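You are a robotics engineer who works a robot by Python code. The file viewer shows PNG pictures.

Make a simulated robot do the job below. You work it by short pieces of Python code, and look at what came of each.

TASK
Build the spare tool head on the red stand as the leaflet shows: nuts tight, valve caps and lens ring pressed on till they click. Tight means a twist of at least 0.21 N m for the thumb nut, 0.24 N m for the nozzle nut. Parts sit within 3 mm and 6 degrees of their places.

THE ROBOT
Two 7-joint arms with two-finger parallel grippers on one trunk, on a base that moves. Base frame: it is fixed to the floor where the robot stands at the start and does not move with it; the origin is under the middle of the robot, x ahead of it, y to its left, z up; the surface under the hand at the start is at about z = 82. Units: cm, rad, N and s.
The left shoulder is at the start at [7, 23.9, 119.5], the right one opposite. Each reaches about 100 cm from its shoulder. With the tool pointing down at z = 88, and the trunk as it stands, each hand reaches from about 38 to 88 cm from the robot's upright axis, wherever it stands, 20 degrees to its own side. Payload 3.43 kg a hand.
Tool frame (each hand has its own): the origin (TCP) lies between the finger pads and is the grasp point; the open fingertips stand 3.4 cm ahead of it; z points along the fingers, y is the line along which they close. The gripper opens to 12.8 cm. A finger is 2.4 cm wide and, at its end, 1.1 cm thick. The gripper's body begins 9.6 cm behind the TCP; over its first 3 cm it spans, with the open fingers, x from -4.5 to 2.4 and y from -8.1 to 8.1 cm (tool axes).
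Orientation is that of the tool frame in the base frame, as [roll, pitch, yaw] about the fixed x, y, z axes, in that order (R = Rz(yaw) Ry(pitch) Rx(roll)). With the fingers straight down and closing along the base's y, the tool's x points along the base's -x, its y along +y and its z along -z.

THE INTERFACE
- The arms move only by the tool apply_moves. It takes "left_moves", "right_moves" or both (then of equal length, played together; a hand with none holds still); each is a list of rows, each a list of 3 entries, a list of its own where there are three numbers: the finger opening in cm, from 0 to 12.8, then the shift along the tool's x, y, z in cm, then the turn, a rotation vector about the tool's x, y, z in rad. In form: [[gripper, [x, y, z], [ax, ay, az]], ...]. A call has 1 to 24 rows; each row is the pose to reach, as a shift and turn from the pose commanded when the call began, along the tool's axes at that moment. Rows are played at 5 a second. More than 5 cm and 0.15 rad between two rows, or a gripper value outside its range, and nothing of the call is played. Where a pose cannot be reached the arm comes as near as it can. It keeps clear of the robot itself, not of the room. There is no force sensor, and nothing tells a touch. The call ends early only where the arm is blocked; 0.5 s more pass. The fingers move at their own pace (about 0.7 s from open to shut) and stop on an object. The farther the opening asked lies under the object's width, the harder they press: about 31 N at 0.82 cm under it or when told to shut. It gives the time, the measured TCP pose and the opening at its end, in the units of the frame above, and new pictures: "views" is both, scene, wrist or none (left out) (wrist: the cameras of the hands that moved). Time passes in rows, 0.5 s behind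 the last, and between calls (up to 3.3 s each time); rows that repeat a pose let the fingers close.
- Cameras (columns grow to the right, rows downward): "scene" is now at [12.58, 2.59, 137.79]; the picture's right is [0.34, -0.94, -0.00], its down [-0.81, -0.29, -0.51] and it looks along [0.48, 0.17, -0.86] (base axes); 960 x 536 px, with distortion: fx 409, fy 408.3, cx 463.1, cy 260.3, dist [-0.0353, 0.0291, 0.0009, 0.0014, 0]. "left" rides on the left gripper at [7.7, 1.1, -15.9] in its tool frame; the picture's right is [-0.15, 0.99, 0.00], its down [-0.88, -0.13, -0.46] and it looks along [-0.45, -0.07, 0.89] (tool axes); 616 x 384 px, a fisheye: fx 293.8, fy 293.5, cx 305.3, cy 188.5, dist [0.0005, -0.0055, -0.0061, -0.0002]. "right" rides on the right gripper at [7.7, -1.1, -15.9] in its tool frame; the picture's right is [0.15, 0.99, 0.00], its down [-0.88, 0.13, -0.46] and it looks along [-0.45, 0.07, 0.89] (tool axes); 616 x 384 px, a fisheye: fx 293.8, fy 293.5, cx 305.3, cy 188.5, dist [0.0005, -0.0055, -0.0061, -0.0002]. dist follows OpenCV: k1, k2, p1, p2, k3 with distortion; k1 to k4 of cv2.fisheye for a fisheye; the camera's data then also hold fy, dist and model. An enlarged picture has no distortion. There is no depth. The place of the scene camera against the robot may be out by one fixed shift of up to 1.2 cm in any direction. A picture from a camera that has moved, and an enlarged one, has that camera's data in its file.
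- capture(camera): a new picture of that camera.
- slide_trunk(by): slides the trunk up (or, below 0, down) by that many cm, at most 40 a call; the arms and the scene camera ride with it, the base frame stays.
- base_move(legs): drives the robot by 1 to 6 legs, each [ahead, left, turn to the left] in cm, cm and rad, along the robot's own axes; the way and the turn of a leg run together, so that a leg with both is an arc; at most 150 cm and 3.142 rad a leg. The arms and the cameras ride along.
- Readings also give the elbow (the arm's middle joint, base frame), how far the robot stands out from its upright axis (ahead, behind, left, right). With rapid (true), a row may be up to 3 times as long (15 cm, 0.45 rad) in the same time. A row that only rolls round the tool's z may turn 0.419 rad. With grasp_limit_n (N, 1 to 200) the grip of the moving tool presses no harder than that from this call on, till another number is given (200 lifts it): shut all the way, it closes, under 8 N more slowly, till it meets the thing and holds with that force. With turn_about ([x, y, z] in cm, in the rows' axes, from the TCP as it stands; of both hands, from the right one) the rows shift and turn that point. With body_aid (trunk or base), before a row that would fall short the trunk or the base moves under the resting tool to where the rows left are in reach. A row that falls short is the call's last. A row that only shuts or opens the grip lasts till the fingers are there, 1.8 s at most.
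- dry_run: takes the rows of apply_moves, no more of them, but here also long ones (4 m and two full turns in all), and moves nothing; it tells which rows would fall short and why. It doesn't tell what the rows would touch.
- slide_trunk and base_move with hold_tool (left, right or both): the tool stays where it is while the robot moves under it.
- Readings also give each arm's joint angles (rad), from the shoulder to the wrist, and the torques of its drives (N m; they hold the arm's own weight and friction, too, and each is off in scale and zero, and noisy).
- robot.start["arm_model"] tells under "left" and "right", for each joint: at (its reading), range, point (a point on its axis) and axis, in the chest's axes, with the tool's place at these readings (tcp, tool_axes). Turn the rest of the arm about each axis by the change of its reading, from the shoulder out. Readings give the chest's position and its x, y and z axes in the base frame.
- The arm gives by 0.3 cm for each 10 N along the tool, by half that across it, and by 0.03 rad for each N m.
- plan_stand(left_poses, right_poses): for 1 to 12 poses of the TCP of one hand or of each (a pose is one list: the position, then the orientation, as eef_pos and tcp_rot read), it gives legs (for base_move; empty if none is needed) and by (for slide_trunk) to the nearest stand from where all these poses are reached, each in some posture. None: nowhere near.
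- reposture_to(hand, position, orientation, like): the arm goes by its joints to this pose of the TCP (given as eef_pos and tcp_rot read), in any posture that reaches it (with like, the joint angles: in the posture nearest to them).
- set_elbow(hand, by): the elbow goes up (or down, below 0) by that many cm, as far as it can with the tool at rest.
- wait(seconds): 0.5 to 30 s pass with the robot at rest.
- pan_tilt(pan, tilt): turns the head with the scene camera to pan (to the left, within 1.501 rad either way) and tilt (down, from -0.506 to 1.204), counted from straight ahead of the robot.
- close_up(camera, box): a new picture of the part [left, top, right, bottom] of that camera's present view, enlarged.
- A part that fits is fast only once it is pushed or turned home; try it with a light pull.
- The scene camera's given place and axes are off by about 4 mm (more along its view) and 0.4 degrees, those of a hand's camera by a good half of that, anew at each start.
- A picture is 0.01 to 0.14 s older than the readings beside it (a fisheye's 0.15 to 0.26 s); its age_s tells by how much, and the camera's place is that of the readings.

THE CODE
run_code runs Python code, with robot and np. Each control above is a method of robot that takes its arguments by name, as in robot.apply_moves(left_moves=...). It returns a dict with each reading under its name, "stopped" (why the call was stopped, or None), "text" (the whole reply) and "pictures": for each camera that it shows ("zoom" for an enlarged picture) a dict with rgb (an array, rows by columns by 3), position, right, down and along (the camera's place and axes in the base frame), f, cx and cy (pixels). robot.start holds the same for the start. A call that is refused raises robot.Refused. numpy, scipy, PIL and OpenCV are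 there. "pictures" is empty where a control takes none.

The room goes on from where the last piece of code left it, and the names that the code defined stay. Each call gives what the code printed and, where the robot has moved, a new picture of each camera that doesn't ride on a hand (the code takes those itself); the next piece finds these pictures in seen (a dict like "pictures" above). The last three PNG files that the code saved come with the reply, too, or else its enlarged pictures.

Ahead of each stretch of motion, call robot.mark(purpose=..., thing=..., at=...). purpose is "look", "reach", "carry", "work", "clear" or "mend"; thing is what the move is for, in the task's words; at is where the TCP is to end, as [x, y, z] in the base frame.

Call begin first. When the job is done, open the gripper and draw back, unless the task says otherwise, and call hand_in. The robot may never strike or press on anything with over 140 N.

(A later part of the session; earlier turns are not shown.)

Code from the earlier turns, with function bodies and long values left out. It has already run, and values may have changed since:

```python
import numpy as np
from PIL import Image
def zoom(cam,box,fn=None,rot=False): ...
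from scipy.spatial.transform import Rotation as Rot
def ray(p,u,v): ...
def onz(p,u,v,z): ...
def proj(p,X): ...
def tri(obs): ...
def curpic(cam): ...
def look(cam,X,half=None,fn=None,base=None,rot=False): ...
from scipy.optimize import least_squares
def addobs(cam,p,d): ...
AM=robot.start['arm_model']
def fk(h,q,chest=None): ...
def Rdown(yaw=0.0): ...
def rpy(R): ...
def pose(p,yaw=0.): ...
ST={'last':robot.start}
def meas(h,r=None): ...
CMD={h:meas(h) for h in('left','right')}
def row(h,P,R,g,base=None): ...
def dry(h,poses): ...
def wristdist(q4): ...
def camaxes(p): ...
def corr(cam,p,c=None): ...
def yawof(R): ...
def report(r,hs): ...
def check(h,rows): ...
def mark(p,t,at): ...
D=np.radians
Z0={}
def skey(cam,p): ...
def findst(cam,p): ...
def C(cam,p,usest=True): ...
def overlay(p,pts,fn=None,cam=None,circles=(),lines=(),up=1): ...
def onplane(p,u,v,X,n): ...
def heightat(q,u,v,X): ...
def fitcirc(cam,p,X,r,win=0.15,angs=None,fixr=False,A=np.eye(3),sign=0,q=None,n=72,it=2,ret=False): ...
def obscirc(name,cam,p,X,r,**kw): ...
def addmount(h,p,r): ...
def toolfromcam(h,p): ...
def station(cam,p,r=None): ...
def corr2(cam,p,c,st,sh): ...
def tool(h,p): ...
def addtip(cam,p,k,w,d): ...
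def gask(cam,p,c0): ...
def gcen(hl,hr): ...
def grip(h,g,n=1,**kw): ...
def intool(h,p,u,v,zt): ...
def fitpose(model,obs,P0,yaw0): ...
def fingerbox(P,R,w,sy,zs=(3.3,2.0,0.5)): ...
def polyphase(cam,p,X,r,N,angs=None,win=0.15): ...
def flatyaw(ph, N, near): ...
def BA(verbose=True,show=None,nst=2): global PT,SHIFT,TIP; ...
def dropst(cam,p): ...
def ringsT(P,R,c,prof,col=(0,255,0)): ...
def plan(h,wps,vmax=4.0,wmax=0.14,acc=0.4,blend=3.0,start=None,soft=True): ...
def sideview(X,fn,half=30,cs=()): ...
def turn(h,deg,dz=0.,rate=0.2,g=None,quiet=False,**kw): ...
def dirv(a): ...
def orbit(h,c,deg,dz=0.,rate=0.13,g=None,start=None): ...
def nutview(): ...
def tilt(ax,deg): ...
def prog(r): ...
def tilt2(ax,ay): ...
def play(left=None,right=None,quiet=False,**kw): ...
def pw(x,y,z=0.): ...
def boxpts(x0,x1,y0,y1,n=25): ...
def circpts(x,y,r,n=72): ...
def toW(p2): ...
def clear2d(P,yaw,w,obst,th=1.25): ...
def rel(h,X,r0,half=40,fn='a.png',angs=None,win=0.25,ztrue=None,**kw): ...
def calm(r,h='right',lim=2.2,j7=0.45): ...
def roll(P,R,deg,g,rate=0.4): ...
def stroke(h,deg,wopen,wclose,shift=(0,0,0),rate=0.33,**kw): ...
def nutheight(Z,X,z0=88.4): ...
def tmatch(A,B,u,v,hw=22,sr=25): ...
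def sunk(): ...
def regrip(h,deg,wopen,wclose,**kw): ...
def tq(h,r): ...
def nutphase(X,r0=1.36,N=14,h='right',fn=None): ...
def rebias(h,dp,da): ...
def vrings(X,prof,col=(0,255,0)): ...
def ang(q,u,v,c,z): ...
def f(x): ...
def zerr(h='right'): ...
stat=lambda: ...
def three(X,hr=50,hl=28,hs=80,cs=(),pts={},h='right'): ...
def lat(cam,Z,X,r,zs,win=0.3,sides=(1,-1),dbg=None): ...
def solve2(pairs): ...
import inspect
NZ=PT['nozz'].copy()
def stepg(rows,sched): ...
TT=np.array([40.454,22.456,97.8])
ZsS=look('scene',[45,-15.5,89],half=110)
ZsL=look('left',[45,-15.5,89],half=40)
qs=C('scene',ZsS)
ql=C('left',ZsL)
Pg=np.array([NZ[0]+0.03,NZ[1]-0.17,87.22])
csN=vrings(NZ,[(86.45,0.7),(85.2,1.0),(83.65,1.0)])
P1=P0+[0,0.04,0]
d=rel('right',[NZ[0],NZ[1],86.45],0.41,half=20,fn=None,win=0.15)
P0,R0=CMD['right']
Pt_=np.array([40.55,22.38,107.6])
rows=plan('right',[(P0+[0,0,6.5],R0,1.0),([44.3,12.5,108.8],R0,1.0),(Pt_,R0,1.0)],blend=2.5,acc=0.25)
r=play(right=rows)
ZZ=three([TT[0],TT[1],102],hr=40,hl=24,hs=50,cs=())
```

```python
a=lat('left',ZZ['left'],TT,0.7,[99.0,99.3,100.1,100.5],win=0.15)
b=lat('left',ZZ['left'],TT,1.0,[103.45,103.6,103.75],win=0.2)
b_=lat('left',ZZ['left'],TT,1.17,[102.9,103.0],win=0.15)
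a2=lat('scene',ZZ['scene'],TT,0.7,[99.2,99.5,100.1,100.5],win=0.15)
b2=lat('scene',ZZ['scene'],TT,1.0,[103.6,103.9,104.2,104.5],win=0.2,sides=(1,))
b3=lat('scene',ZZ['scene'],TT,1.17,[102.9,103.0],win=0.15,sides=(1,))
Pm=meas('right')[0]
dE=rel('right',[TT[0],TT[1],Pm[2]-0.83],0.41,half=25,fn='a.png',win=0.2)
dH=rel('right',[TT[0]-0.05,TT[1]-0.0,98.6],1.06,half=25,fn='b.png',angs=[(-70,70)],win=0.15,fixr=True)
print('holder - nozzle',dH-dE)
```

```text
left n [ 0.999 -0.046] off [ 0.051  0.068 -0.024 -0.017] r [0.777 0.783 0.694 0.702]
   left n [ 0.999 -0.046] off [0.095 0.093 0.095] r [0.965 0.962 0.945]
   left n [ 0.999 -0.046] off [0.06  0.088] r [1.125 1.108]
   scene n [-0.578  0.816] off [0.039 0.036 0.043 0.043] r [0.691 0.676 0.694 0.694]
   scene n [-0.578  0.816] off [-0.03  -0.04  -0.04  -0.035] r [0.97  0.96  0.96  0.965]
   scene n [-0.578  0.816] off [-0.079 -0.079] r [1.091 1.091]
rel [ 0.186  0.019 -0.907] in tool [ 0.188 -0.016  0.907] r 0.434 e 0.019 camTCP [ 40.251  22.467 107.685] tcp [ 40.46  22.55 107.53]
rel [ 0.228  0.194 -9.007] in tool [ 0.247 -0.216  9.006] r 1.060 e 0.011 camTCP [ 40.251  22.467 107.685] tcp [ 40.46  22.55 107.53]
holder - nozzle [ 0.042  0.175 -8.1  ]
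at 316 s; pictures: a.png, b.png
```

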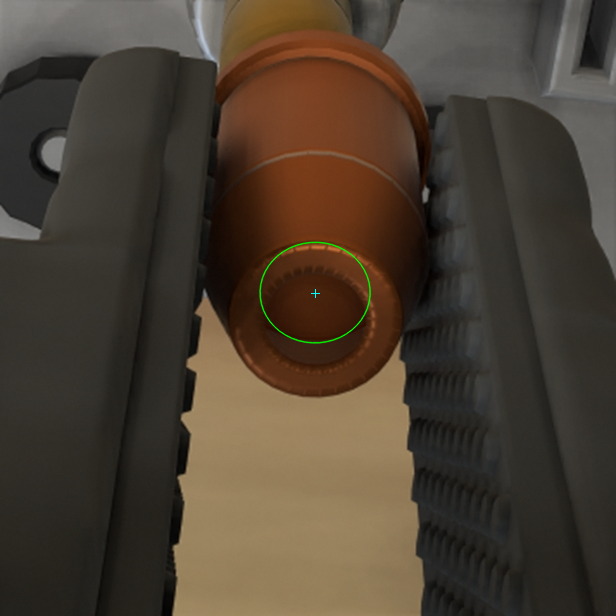

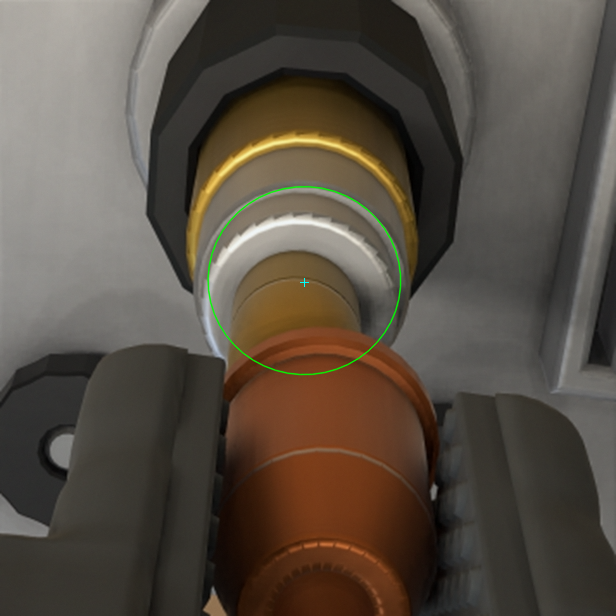

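```python
c1=lat('right',ZZ['right'],TT,0.69,[99.0,99.3,99.6],win=0.3)
c2=lat('right',ZZ['right'],TT,0.96,[103.3,103.5,103.7],win=0.3,sides=(1,))
P0,R0=CMD['right']
P1=P0+[-0.11,0.05,0]; P1[2]=104.3
mark('carry','nozzle',[P1[0],P1[1],103.45])
Pa=P1.copy(); Pa[2]=106.8
r=play(right=plan('right',[(Pa,R0,1.0),(P1,R0,1.0)],vmax=0.7,blend=0.4),quiet=True); tq('right',r)
if r['right_joint torques'][2]>2.3:
    P2=P1.copy(); P2[2]=103.15
    r=play(right=plan('right',[(P2,R0,1.0)],vmax=0.55),quiet=True); tq('right',r)
ZZ=three([TT[0],TT[1],99.3],hr=40,hl=20,hs=50,cs=())
```

```text
right n [ 0.197 -0.98 ] off [ 0.011  0.011 -0.023] r [0.957 0.98  0.946]
   right n [ 0.197 -0.98 ] off [-0.076 -0.061 -0.053] r [0.884 0.899 0.907]
t 317.6 yaw -178.1 w 1.84 tau [3.47, -1.83, -0.15, 0.08, -0.15] err [-0.04  0.19 -0.05] yawlag -0.9
t 318.8 yaw -178.1 w 1.84 tau [1.3, -1.15, -0.09, -0.01, -0.14] err [-0.16  0.12  0.32] yawlag -0.9
at 319 s; pictures: scene, a.png, b.png, c.png
```

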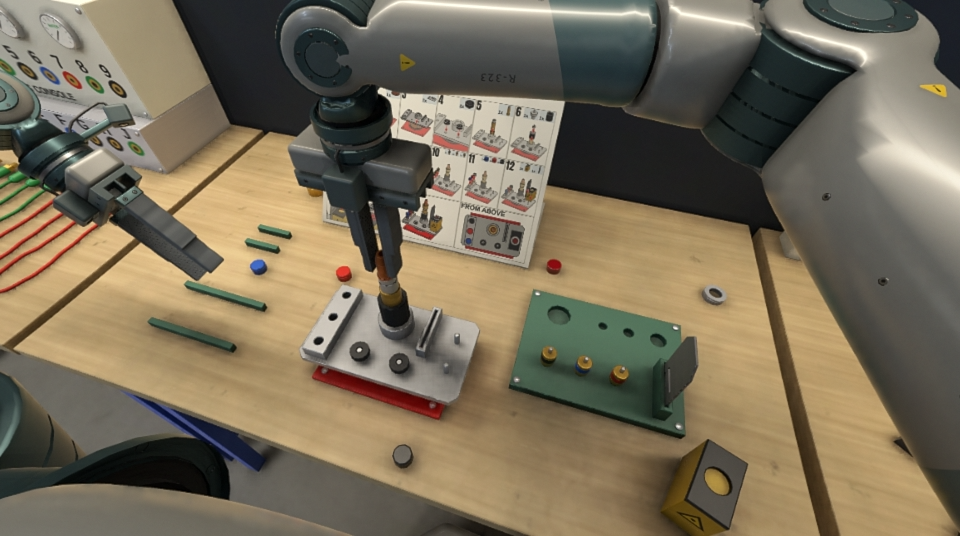

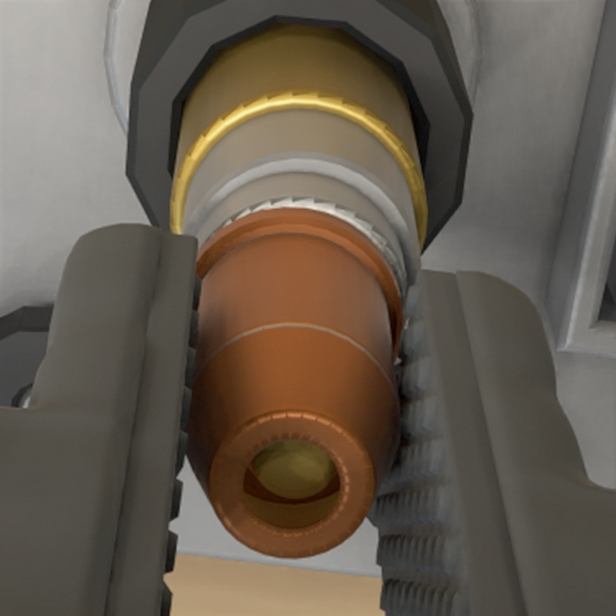

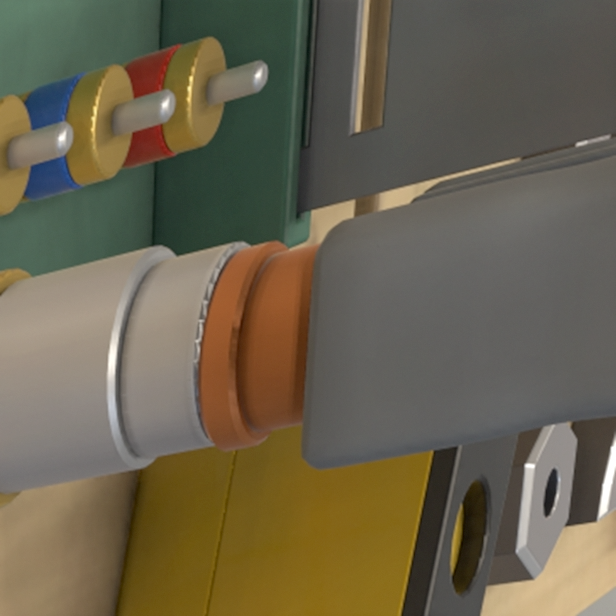

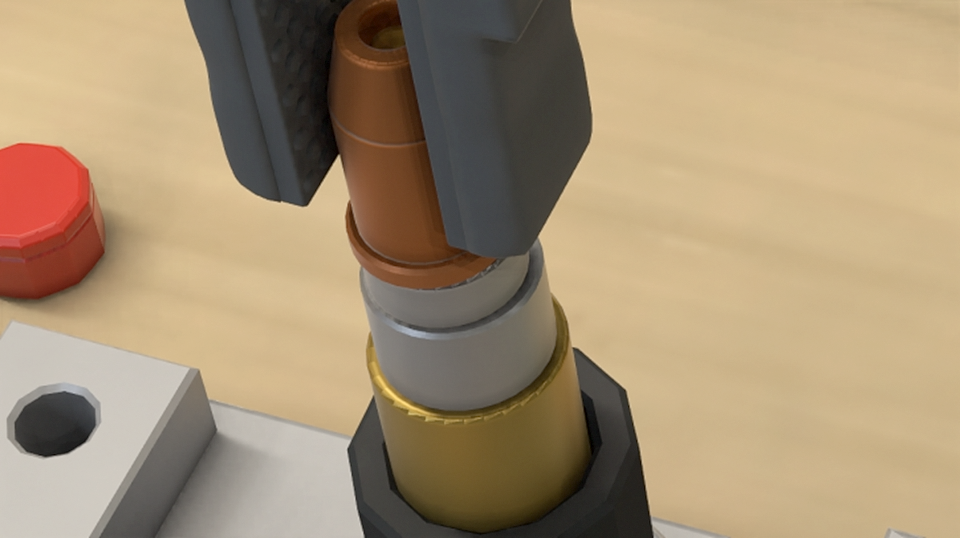

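```python
a=lat('left',ZZ['left'],TT,1.09,[98.1,98.25,98.4],win=0.12)
b=lat('left',ZZ['left'],TT,1.12,[98.75,98.85],win=0.2)
b=lat('left',ZZ['left'],TT,0.96,[99.3,99.45],win=0.2)
a=lat('scene',ZZ['scene'],TT,1.24,[96.6,96.9,97.2],win=0.12)
b=lat('scene',ZZ['scene'],TT,0.96,[99.6,99.9,100.3,100.7],win=0.25,sides=(1,))
```

```text
left n [ 0.999 -0.042] off [-0.042  0.017  0.021] r [1.036 1.007 1.105]
   left n [ 0.999 -0.042] off [-0.168 -0.2  ] r [1.087 1.12 ]
   left n [ 0.999 -0.042] off [-0.198 -0.065] r [0.963 1.095]
   scene n [-0.579  0.816] off [-0.011 -0.012 -0.012] r [1.245 1.237 1.237]
   scene n [-0.579  0.816] off [0.138 0.131 0.138 0.144] r [1.098 1.091 1.098 1.104]
at 319 s; pictures: none, as the robot has not moved
```

```python
P0,R0=CMD['right']; P1=P0+[0.15,-0.05,0.27]
mark('work','nozzle',P1)
r=play(right=plan('right',[(P1,R0,1.0)],vmax=0.4),quiet=True); tq('right',r)
ZZ=three([TT[0],TT[1],99.3],hr=40,hl=20,hs=50,cs=())
a=lat('left',ZZ['left'],TT,1.24,[96.6,96.9,97.2],win=0.12)
b=lat('left',ZZ['left'],TT,1.11,[98.75,98.85],win=0.2)
b=lat('left',ZZ['left'],TT,0.96,[99.3,99.45],win=0.2)
a=lat('scene',ZZ['scene'],TT,1.24,[96.6,96.9,97.2],win=0.12)
b=lat('scene',ZZ['scene'],TT,0.96,[99.6,99.9,100.3,100.7],win=0.25,sides=(1,))
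```

```text
t 319.7 yaw -178.1 w 1.84 tau [2.95, -1.48, -0.56, 0.3, -0.03] err [-0.18  0.17  0.  ] yawlag -1.9
   left n [ 0.999 -0.045] off [-0.006 -0.008 -0.012] r [1.234 1.235 1.24 ]
   left n [ 0.999 -0.045] off [-0.06  -0.063] r [1.105 1.107]
   left n [ 0.999 -0.045] off [-0.063  0.065] r [0.968 1.095]
   scene n [-0.578  0.816] off [-0.032 -0.035 -0.032] r [1.245 1.238 1.235]
   scene n [-0.578  0.816] off [0.1   0.05  0.05  0.056] r [1.06  1.01  1.01  1.016]
at 320 s; pictures: scene, a.png, b.png, c.png
```

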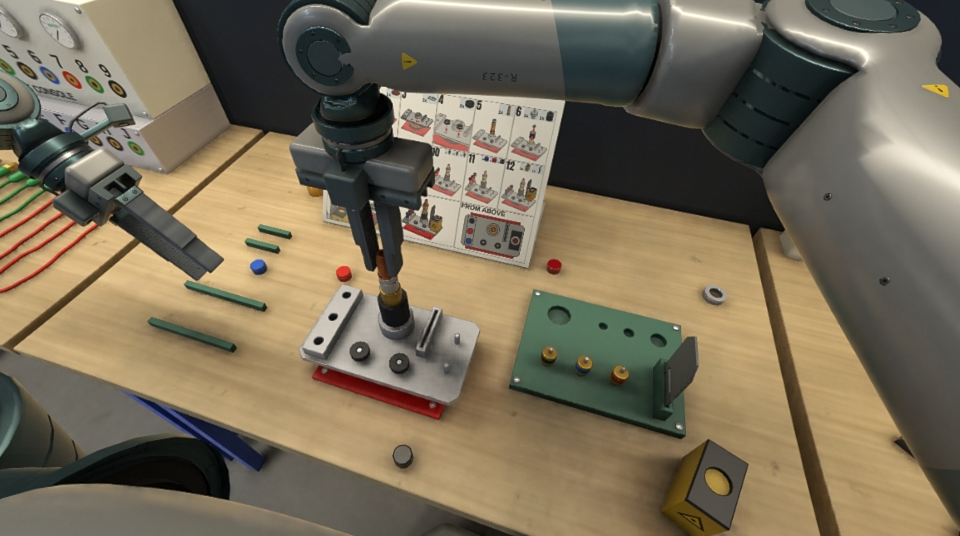

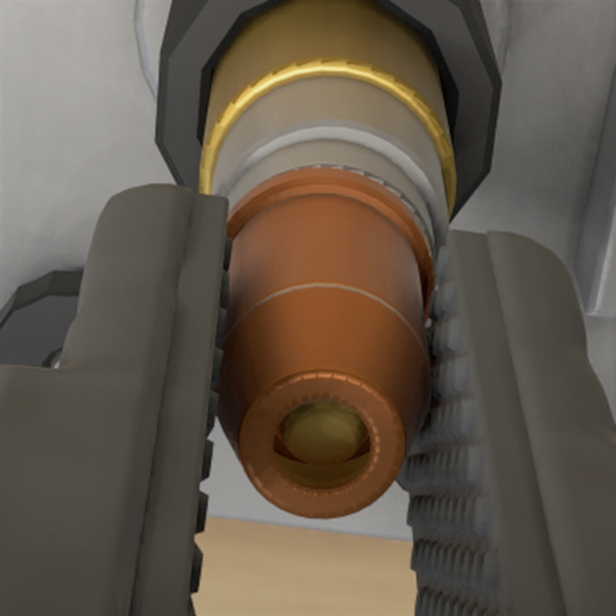

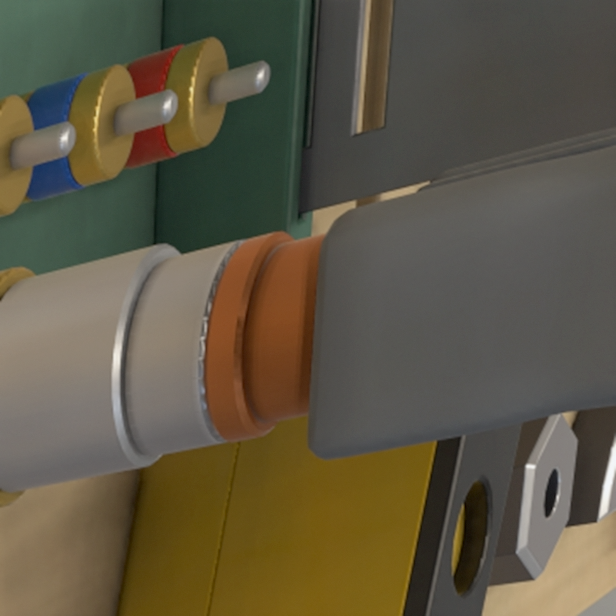

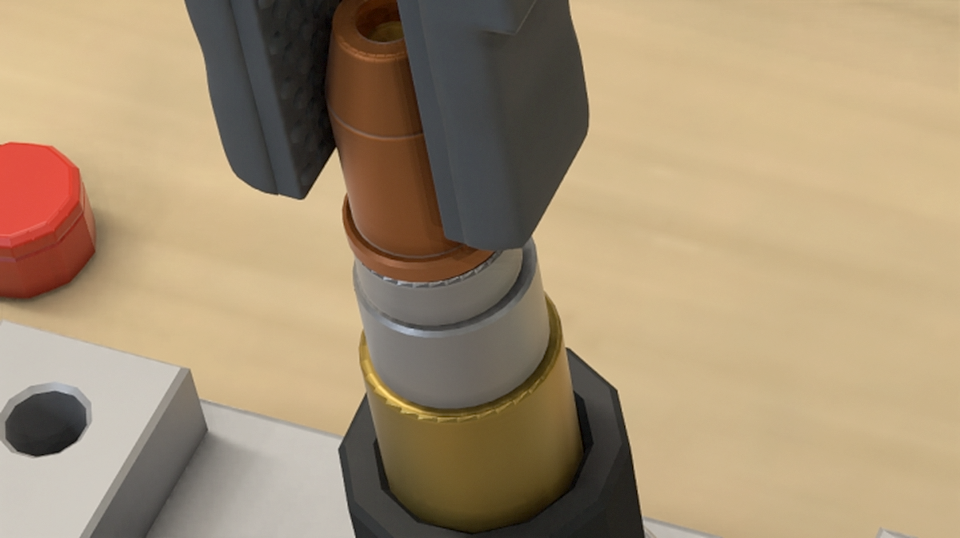

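```python
print([k for k in Z0.keys() if k[0] in('nn','redcap','bluecap','laser','lens','ring')])
ZnS=look('scene',[67,56,84],half=40); Image.fromarray(ZnS['rgb']).save('a.png')
if ('nn','left') in Z0: Image.fromarray(Z0['nn','left']['rgb']).save('b.png')
pl=curpic('left'); print(proj(pl,[67,56,84]))
print(CMD['left'][0], ST['last']['left_joint angles'])
am=robot.start['arm_model']['left']
print(am if not isinstance(am,dict) else {k:v for k,v in am.items()})
```

```text
[('laser', 'scene'), ('laser', 'left'), ('ring', 'scene'), ('ring', 'left'), ('ring', 'right'), ('lens', 'scene'), ('lens', 'left'), ('lens', 'right'), ('redcap', 'scene'), ('redcap', 'left'), ('redcap', 'right'), ('bluecap', 'scene'), ('bluecap', 'left'), ('bluecap', 'right'), ('nn', 'scene'), ('nn', 'left'), ('nn', 'right')]
[[  92.128 -100.129]]
[35. 50. 98.] [1.346, 1.789, -1.489, 1.937, -0.869, 1.358, -0.07]
{'at': [1.55125, 0.90757, -1.13185, 2.23804, -1.31127, 1.90695, -1.76872], 'range': [[-1.15192, 2.96706], [-0.40143, 2.56563], [-2.56563, 2.56563], [0.03491, 2.51327], [-2.86234, 2.86234], [-2.00713, 2.00713], [-3.00197, 3.00197]], 'point': [[6.53, 16.27, 0.07], [6.53, 23.89, 0.07], [14.44, 34.02, -0.05], [35.25, 55.83, 1.03], [40.27, 46.75, 5.4], [44.5, 25.57, 12.97], [44.53, 25.57, 7.47]], 'axis': [[0.0, -1.0, -0.0005], [0.0156, -0.0005, 0.9999], [-0.6156, -0.788, 0.0092], [0.3207, -0.2612, -0.9104], [-0.1846, 0.9256, -0.3306], [0.9802, 0.1979, 0.0068], [-0.0068, -0.0006, 1.0]], 'slides': [False, False, False, False, False, False, False], 'tcp': [44.66, 25.58, -10.63], 'tool_axes': [[-1.0, -0.0012, -0.0068], [-0.0012, 1.0, 0.0006], [0.0068, 0.0006, -1.0]]}
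at 320 s; pictures: a.png, b.png
```

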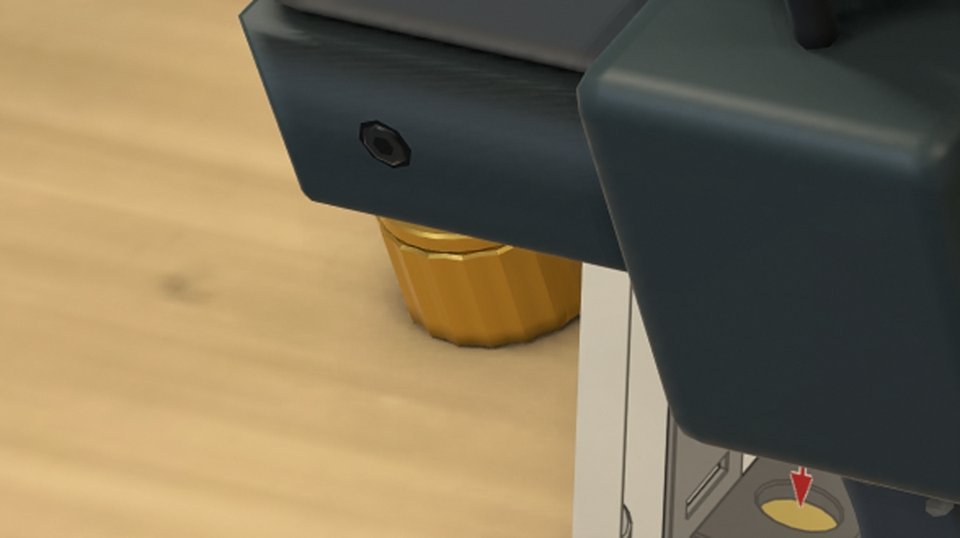

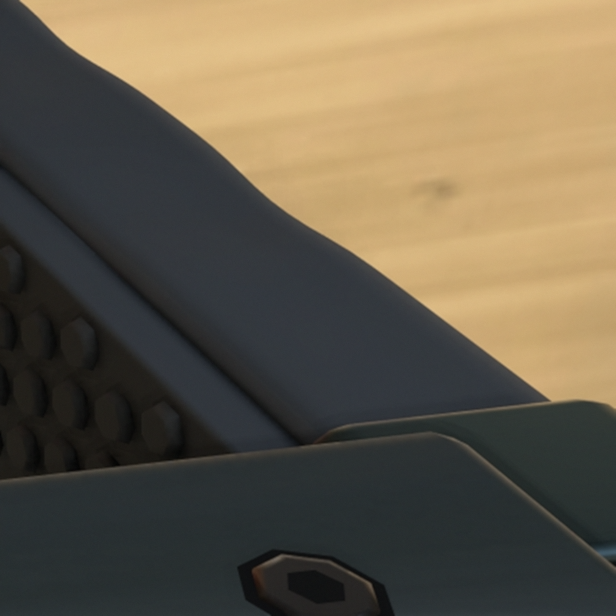

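```python
import types
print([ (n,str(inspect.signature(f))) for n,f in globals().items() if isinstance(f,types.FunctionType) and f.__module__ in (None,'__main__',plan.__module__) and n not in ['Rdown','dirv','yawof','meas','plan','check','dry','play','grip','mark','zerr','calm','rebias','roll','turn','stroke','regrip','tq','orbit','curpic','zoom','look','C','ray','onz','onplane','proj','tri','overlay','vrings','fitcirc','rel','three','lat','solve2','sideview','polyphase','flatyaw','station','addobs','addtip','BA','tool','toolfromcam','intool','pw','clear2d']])
Image.fromarray(Z0['nn','scene']['rgb']).save('a.png')
Image.fromarray(Z0['nn','right']['rgb']).save('b.png')
```

```text
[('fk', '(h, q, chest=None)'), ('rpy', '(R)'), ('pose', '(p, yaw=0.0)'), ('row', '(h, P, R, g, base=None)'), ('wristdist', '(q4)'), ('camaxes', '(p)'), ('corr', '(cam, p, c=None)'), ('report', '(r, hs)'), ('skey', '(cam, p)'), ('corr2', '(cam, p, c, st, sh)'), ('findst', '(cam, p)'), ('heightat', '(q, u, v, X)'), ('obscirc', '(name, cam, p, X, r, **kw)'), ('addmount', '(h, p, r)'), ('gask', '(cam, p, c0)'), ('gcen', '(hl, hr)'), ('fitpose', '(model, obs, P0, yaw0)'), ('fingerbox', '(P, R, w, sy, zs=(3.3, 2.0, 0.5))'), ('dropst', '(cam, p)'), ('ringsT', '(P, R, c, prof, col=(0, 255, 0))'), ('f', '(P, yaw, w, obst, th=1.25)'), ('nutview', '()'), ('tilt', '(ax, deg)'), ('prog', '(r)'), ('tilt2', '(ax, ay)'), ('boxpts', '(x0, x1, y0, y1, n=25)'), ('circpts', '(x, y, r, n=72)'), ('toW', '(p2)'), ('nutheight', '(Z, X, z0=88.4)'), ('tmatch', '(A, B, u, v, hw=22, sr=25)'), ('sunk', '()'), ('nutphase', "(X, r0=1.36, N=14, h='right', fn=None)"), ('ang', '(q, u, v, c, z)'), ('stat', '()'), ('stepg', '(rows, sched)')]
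at 320 s; pictures: a.png, b.png
```

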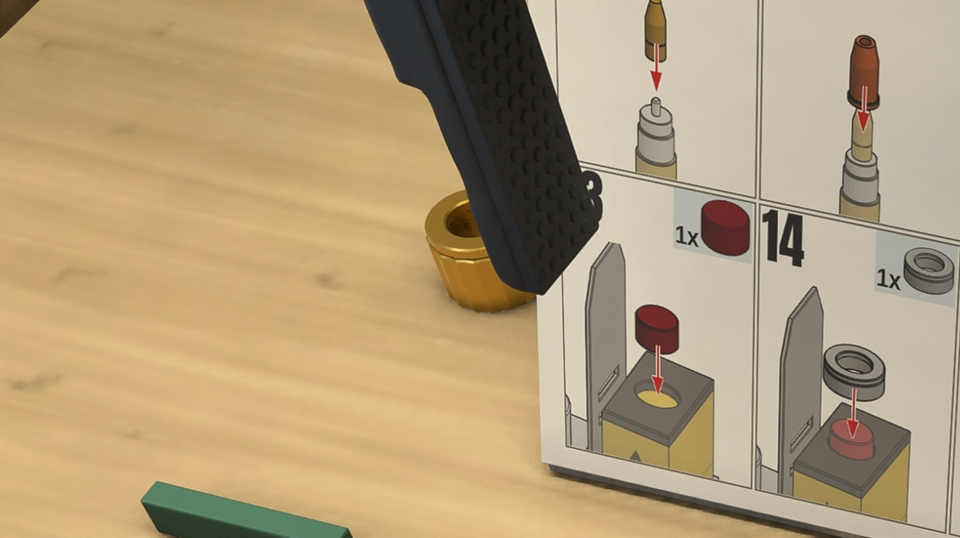

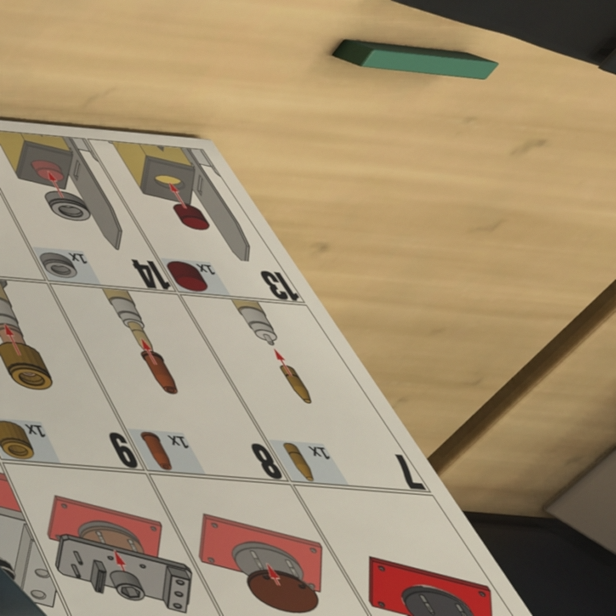

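```python
q=C('scene',ZnS); a=onz(q,485,346,82.0); o=np.array(q['position']); v=(a-o)[:2]; v/=np.linalg.norm(v); print('near bottom edge',a,'centre ~',a[:2]+1.75*v)
q0=C('scene',Z0['nn','scene']); a0=onz(q0,488,310,82.0); print(a0)
NN=np.array([*(a[:2]+1.75*v),82.0])
overlay(Z0['nn','scene'],{},'a.png','scene',circles=vrings(NN,[(82,1.75),(84.4,1.75),(85.0,1.65),(85.0,1.0)]))
for P,y in [([40.45,22.45,100],270),([40.45,22.45,100],100),([40.45,22.45,100],-50),([40.45,22.45,108],270)]:
    print(P,y,dry('left',[(np.array([40,40,108.]),Rdown(D(175))),(np.array(P,float),Rdown(D((175+y)/2))),(np.array(P,float),Rdown(D(y)))]))
```

```text
near bottom edge [66.172 54.954 82.   ] centre ~ [67.426 56.175]
[66.174 55.009 82.   ]
[40.45, 22.45, 100] 270 left hand would fall short: row 2, 3 (row 2: the arm would meet the other arm; short by 9.0 cm and 0.384 rad; the last pose is in reach with the trunk moved by -35.0 cm; with body_aid the robot looks for a place from which the rows are in reach)
[40.45, 22.45, 100] 100 left hand would fall short: row 2, 3 (row 2: the arm would meet the other arm; short by 9.0 cm and 0.314 rad; the last pose is in reach with the trunk moved by -35.0 cm; with body_aid the robot looks for a place from which the rows are in reach)
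[40.45, 22.45, 100] -50 left hand would fall short: row 2, 3 (row 2: the arm would meet the other arm; short by 11.3 cm and 1.169 rad; the last pose is in reach with the trunk moved by -35.0 cm; with body_aid the robot looks for a place from which the rows are in reach)
[40.45, 22.45, 108] 270 left hand would fall short: row 2, 3 (row 2: the arm would meet the other arm; short by 10.7 cm and 0.506 rad; the last pose is in reach with the trunk moved by -30.0 cm; with body_aid the robot looks for a place from which the rows are in reach)
at 320 s; pictures: scene, a.png
```

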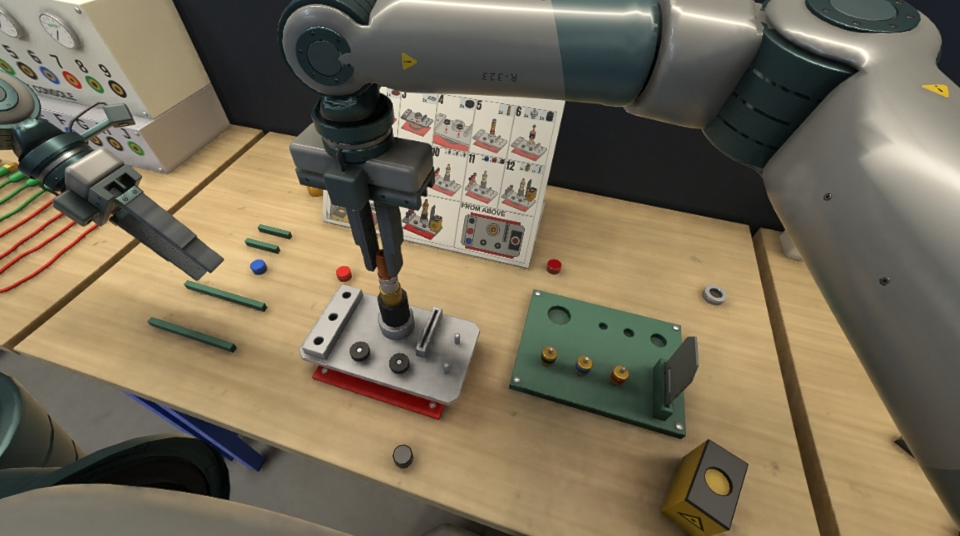

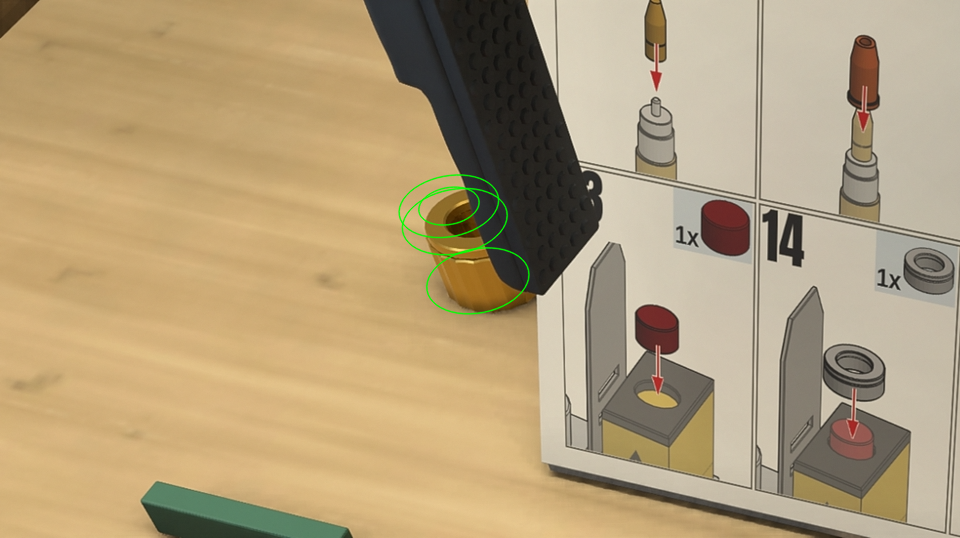

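```python
def fk2(h,q,dz):
    return fk(h,q,(np.array([0.3,0.3,119.6+dz]),np.eye(3)))
def elbowof(h,q,dz):
    m=AM[h]; R=np.eye(3); t=np.zeros(3)
    for i in range(3):
        a=np.array(m['axis'][i]); a=a/np.linalg.norm(a); p=np.array(m['point'][i])
        Ri=Rot.from_rotvec(a*(q[i]-m['at'][i])).as_matrix(); t=t+R@(p-Ri@p); R=R@Ri
    return R@np.array(m['point'][3])+t+np.array([0.3,0.3,119.6+dz])
def ik(h,P,R,dz,q0):
    rg=np.array(AM[h]['range']); mid=rg.mean(1); hw=(rg[:,1]-rg[:,0])/2
    def f_(q):
        p,r=fk2(h,q,dz); u=(q-mid)/hw
        return np.concatenate([(p-P),20*Rot.from_matrix(r@R.T).as_rotvec(),0.3*(u[:6]**4)])
    lo=rg[:,0].copy(); hi=rg[:,1].copy(); lo[6]=-9; hi[6]=9
    s=least_squares(f_,np.clip(q0,lo+1e-3,hi-1e-3),bounds=(lo,hi)); q=s.x
    return q,np.linalg.norm(s.fun[:6]),np.minimum(q-rg[:,0],rg[:,1]-q)[:6].min()
qL=np.array(AM['left']['at']); qR=np.array(ST['last']['right_joint angles'])
for dz in (0,8,14,18,22):
    print('--- trunk',dz)
    for n,h,P,y in [('nutpick','left',[67.6,55.7,85.9],270),('torch hi','left',[40.45,22.45,107],180),('torch lo','left',[40.45,22.45,99.5],180),('capN','left',[33.4,31.2,95],180),('capF','left',[41.7,31.5,95],180),('laser','right',[32.5,-21,91],0),('laser up','right',[32.5,-21,97],0),('valveF','right',[41.7,31.5,92],180),('ring','right',[66,-24,85.6],180),('lens','right',[63,3,85.6],180),('shield','right',[44,-15.9,96],180)]:
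        q,e,mg=ik(h,np.array(P,float),Rdown(D(y)),dz,qL if h=='left' else qR)
        print(n,'err %.2f margin %.2f'%(e,mg),np.round(q,2),np.round(elbowof(h,q,dz)))
```

```text
--- trunk 0
nutpick err 0.00 margin 0.62 [ 1.43  0.94 -1.63  1.08 -1.56  1.38 -4.58] [ 34.  57. 116.]
torch hi err 0.01 margin 0.13 [ 2.04  0.89 -1.77  2.38 -1.24  1.48  1.45] [ 33.  55. 133.]
torch lo err 0.01 margin 0.08 [ 1.84  0.9  -1.78  2.43 -1.46  1.45  1.51] [ 35.  56. 127.]
capN err 2.32 margin 0.00 [ 1.51  1.23 -1.55  2.51 -1.52  1.57  1.28] [ 24.  63. 119.]
capF err 0.01 margin 0.14 [ 1.68  1.15 -1.74  2.38 -1.59  1.49  1.22] [ 27.  62. 121.]
laser err 3.12 margin 0.00 [ 1.62  0.85 -1.86  2.51 -1.63  1.4  -1.49] [ 38. -54. 120.]
laser up err 3.42 margin 0.00 [ 1.84  0.84 -1.87  2.51 -1.41  1.38 -1.53] [ 37. -54. 127.]
valveF err 1.15 margin 0.00 [ 1.45 -0.4  -1.57  1.35 -1.69  1.55  1.75] [ 45.  -4. 115.]
ring err 0.00 margin 0.64 [ 1.48  0.66 -1.72  1.53 -1.63  1.37  0.88] [ 43. -47. 116.]
lens err 0.00 margin 0.56 [ 1.5   0.16 -1.76  1.4  -1.6   1.36  1.25] [ 50. -27. 116.]
shield err 0.00 margin 0.21 [ 1.75  0.71 -1.79  2.31 -1.54  1.4   1.58] [ 41. -49. 125.]
--- trunk 8
nutpick err 0.00 margin 0.72 [ 1.27  0.89 -1.56  0.97 -1.6   1.29 -4.62] [ 35.  55. 119.]
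torch hi err 0.01 margin 0.08 [ 1.82  0.9  -1.78  2.43 -1.47  1.45  1.51] [ 35.  56. 134.]
torch lo err 0.01 margin 0.09 [ 1.6   0.9  -1.78  2.43 -1.69  1.44  1.54] [ 36.  56. 128.]
capN err 1.42 margin 0.00 [ 1.22  1.22 -1.54  2.51 -1.82  1.5   1.3 ] [ 24.  63. 122.]
capF err 0.01 margin 0.17 [ 1.4   1.14 -1.68  2.34 -1.8   1.43  1.22] [ 27.  62. 124.]
laser err 1.49 margin 0.00 [ 1.33  0.86 -1.83  2.51 -1.96  1.45 -1.45] [ 36. -54. 120.]
laser up err 2.85 margin 0.00 [ 1.55  0.85 -1.85  2.51 -1.71  1.41 -1.47] [ 37. -54. 126.]
valveF err 1.07 margin 0.00 [ 1.23 -0.4  -1.57  1.3  -1.9   1.57  1.7 ] [ 43.  -4. 115.]
ring err 0.00 margin 0.70 [ 1.33  0.63 -1.68  1.45 -1.74  1.3   0.85] [ 42. -46. 119.]
lens err 0.00 margin 0.54 [ 1.35  0.14 -1.74  1.31 -1.74  1.33  1.21] [ 49. -26. 118.]
shield err 0.00 margin 0.23 [ 1.54  0.7  -1.8   2.28 -1.75  1.4   1.59] [ 41. -49. 126.]
--- trunk 14
nutpick err 0.00 margin 0.79 [ 1.16  0.82 -1.51  0.84 -1.62  1.21 -4.69] [ 36.  53. 121.]
torch hi err 0.01 margin 0.08 [ 1.65  0.9  -1.78  2.43 -1.65  1.44  1.54] [ 36.  56. 135.]
torch lo err 0.01 margin 0.13 [ 1.42  0.89 -1.77  2.39 -1.86  1.43  1.53] [ 36.  55. 129.]
capN err 0.01 margin 0.01 [ 1.08  1.2  -1.61  2.51 -2.07  1.43  1.35] [ 23.  63. 125.]
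capF err 0.00 margin 0.23 [ 1.21  1.11 -1.64  2.28 -1.94  1.39  1.21] [ 27.  61. 126.]
laser err 0.01 margin 0.03 [ 1.11  0.87 -1.79  2.48 -2.2   1.48 -1.47] [ 33. -54. 120.]
laser up err 1.49 margin 0.00 [ 1.33  0.86 -1.83  2.51 -1.96  1.45 -1.45] [ 36. -54. 126.]
valveF err 1.07 margin 0.00 [ 1.09 -0.4  -1.57  1.23 -2.05  1.56  1.63] [ 41.  -4. 116.]
ring err 0.00 margin 0.76 [ 1.22  0.59 -1.65  1.35 -1.81  1.25  0.81] [ 42. -45. 121.]
lens err 0.00 margin 0.51 [ 1.24  0.11 -1.72  1.21 -1.82  1.29  1.16] [ 47. -25. 119.]
shield err 0.00 margin 0.29 [ 1.38  0.7  -1.79  2.23 -1.89  1.4   1.57] [ 41. -49. 127.]
--- trunk 18
nutpick err 0.00 margin 0.68 [ 1.1   0.75 -1.48  0.71 -1.62  1.17 -4.76] [ 37.  51. 123.]
torch hi err 0.01 margin 0.10 [ 1.53  0.89 -1.78  2.41 -1.76  1.43  1.54] [ 36.  56. 136.]
torch lo err 0.01 margin 0.17 [ 1.31  0.88 -1.75  2.34 -1.96  1.42  1.51] [ 35.  55. 129.]
capN err 0.01 margin 0.07 [ 0.95  1.17 -1.57  2.44 -2.17  1.4   1.32] [ 23.  62. 126.]
capF err 0.00 margin 0.28 [ 1.1   1.09 -1.61  2.23 -2.03  1.35  1.19] [ 27.  61. 127.]
laser err 0.01 margin 0.11 [ 0.99  0.87 -1.76  2.41 -2.29  1.46 -1.52] [ 32. -54. 121.]
laser up err 0.13 margin 0.00 [ 1.17  0.87 -1.8   2.51 -2.15  1.48 -1.44] [ 34. -54. 125.]
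valveF err 1.15 margin 0.00 [ 1.   -0.4  -1.57  1.18 -2.14  1.53  1.58] [ 39.  -4. 117.]
ring err 0.00 margin 0.80 [ 1.15  0.56 -1.64  1.27 -1.84  1.2   0.78] [ 42. -44. 122.]
lens err 0.00 margin 0.49 [ 1.17  0.08 -1.71  1.12 -1.87  1.25  1.12] [ 46. -24. 121.]
shield err 0.00 margin 0.34 [ 1.28  0.69 -1.78  2.18 -1.98  1.38  1.55] [ 40. -49. 127.]
--- trunk 22
nutpick err 0.00 margin 0.49 [ 1.05  0.66 -1.45  0.52 -1.6   1.12 -4.87] [ 38.  48. 124.]
torch hi err 0.01 margin 0.13 [ 1.41  0.89 -1.77  2.38 -1.87  1.43  1.52] [ 36.  55. 136.]
torch lo err 0.00 margin 0.22 [ 1.19  0.87 -1.74  2.29 -2.05  1.4   1.48] [ 35.  55. 130.]
capN err 0.01 margin 0.14 [ 0.82  1.14 -1.54  2.37 -2.26  1.36  1.3 ] [ 22.  62. 128.]
capF err 0.00 margin 0.35 [ 1.    1.06 -1.59  2.16 -2.1   1.31  1.17] [ 27.  60. 129.]
laser err 0.01 margin 0.19 [ 0.88  0.86 -1.73  2.32 -2.37  1.42 -1.57] [ 30. -54. 122.]
laser up err 0.01 margin 0.07 [ 1.05  0.87 -1.77  2.45 -2.25  1.47 -1.49] [ 33. -54. 126.]
valveF err 1.32 margin 0.00 [ 0.92 -0.4  -1.57  1.11 -2.22  1.49  1.53] [ 37.  -4. 119.]
ring err 0.00 margin 0.85 [ 1.09  0.52 -1.62  1.18 -1.86  1.15  0.73] [ 41. -42. 124.]
lens err 0.00 margin 0.45 [ 1.1   0.05 -1.7   1.02 -1.91  1.21  1.06] [ 45. -23. 122.]
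shield err 0.00 margin 0.40 [ 1.19  0.69 -1.77  2.12 -2.06  1.37  1.51] [ 39. -48. 128.]
at 320 s; pictures: none, as the robot has not moved
```

```python
ps=curpic('scene'); q=C('scene',ps)
for uv in [(165,172),(232,126),(268,132),(60,165),(275,233),(262,246)]: print(uv,onz(q,*uv,82.0))
pr=curpic('right')
for uv in [(107,231),(75,275),(507,276),(528,315),(300,268)]: print(uv,intool('right',pr,*uv,-9.6))
Z=look('scene',[40.45,22.45,115],half=130); Image.fromarray(Z['rgb']).save('a.png')
Z=look('left',[40.45,22.45,112],half=70); Image.fromarray(Z['rgb']).rotate(90).save('b.png')
Pn=np.array([67.75,55.65,89.6]); Rn=Rdown(D(270))
rowsL=plan('left',[([55,58,103],Rdown(D(235)),5.4),([Pn[0],Pn[1]+1.0,97],Rn,5.4),(Pn,Rn,5.4)],blend=4)
print(len(rowsL),check('left',rowsL))
```

```text
(165, 172) [62.053 92.756 82.   ]
(232, 126) [83.614 91.975 82.   ]
(268, 132) [84.382 81.131 82.   ]
(60, 165) [ 55.804 117.266  82.   ]
(275, 233) [53.971 56.318 82.   ]
(262, 246) [50.146 56.485 82.   ]
(107, 231) [ 2.059 -6.522 -9.6  ]
(75, 275) [-0.686 -9.075 -9.6  ]
(507, 276) [ 1.969  6.94  -9.6  ]
(528, 315) [-0.598 10.399 -9.6  ]
(300, 268) [ 1.914 -0.491 -9.6  ]
19 every row is in reach
at 320 s; pictures: scene, a.png, b.png
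```

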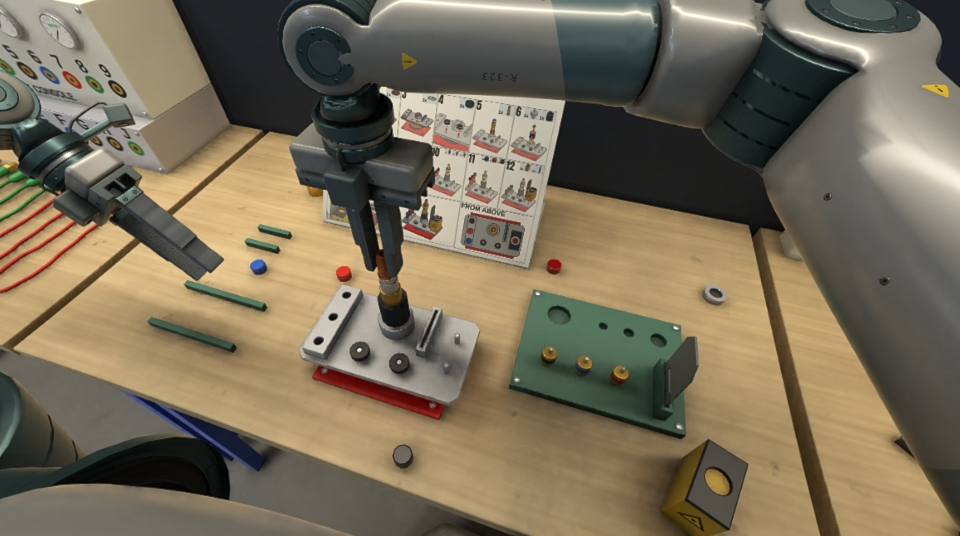

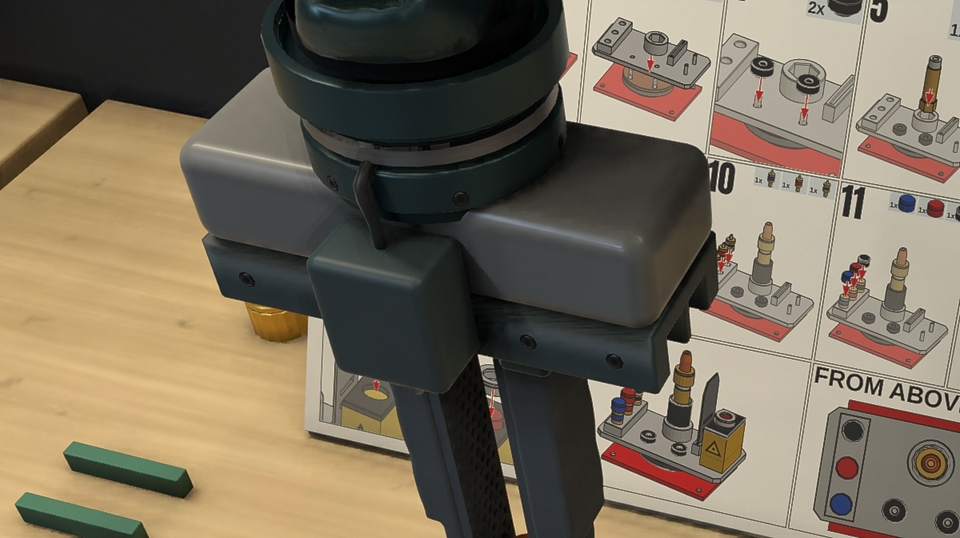

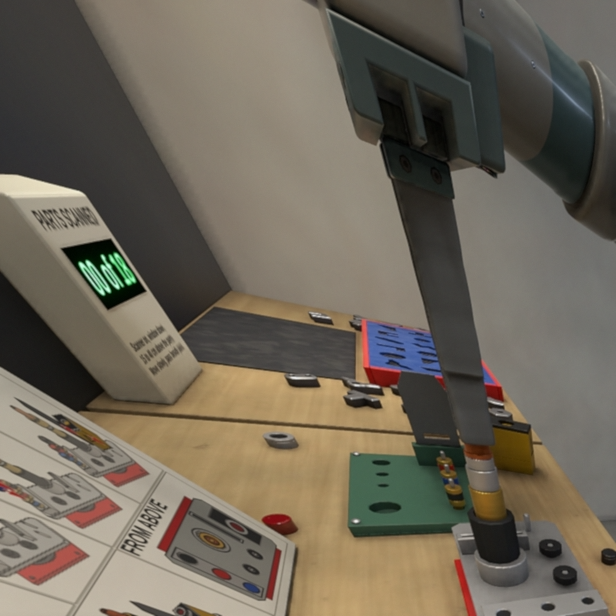

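```python
P0,R0=CMD['right']
mark('clear','nozzle',[46,-8,105])
play(right=[(P0,R0,3.6)],quiet=True)
rowsR=plan('right',[(P0+[0.2,0,5.0],R0,3.6),([44.5,10,108.0],R0,3.6),([46,-8,105],R0,3.6)],blend=2.0,acc=0.3)
rowsL=stepg(rowsL,[(0,6.8),(0.3,5.4)])
mark('reach','nozzle nut',[Pn[0],Pn[1],85.9])
r=play(left=rowsL,right=rowsR)
NN=np.array([Pn[0],Pn[1],84.8])
ZZ=three(NN,hr=55,hl=20,hs=50,cs=vrings(NN,[(82,1.75),(84.8,1.65),(84.8,1.0)]),h='left')
Z=look('scene',[TT[0],TT[1],100],half=45); Image.fromarray(Z['rgb']).save('b.png')
```

```text
left t 324.4 pos [67.71 55.39 89.62] yaw -90.1 err [-0.04 -0.26  0.02] aerr(mrad) [-4.002 -2.589 -1.791] w 5.43 
   q [1.321, 0.963, -1.304, 1.136, -1.724, 1.557, 1.723] tau [21.62, 6.25, 9.77, 1.19, 0.18, -0.28, -0.1] elbow [33.45, 57.17, 114.0] chest [0.46, 0.12, 120.14]
right t 324.4 pos [ 45.94  -7.96 104.93] yaw -178.0 err [-0.06  0.04 -0.07] aerr(mrad) [-3.521 -2.124  0.09 ] w 3.55 
   q [1.677, 0.499, -1.436, 2.168, -1.395, 1.672, 1.649] tau [19.05, -1.38, 2.81, -1.5, -0.13, 0.12, -0.04] elbow [45.78, -41.81, 124.74] chest [0.46, 0.12, 120.14]
at 324 s; pictures: scene, a.png, c.png, b.png
```

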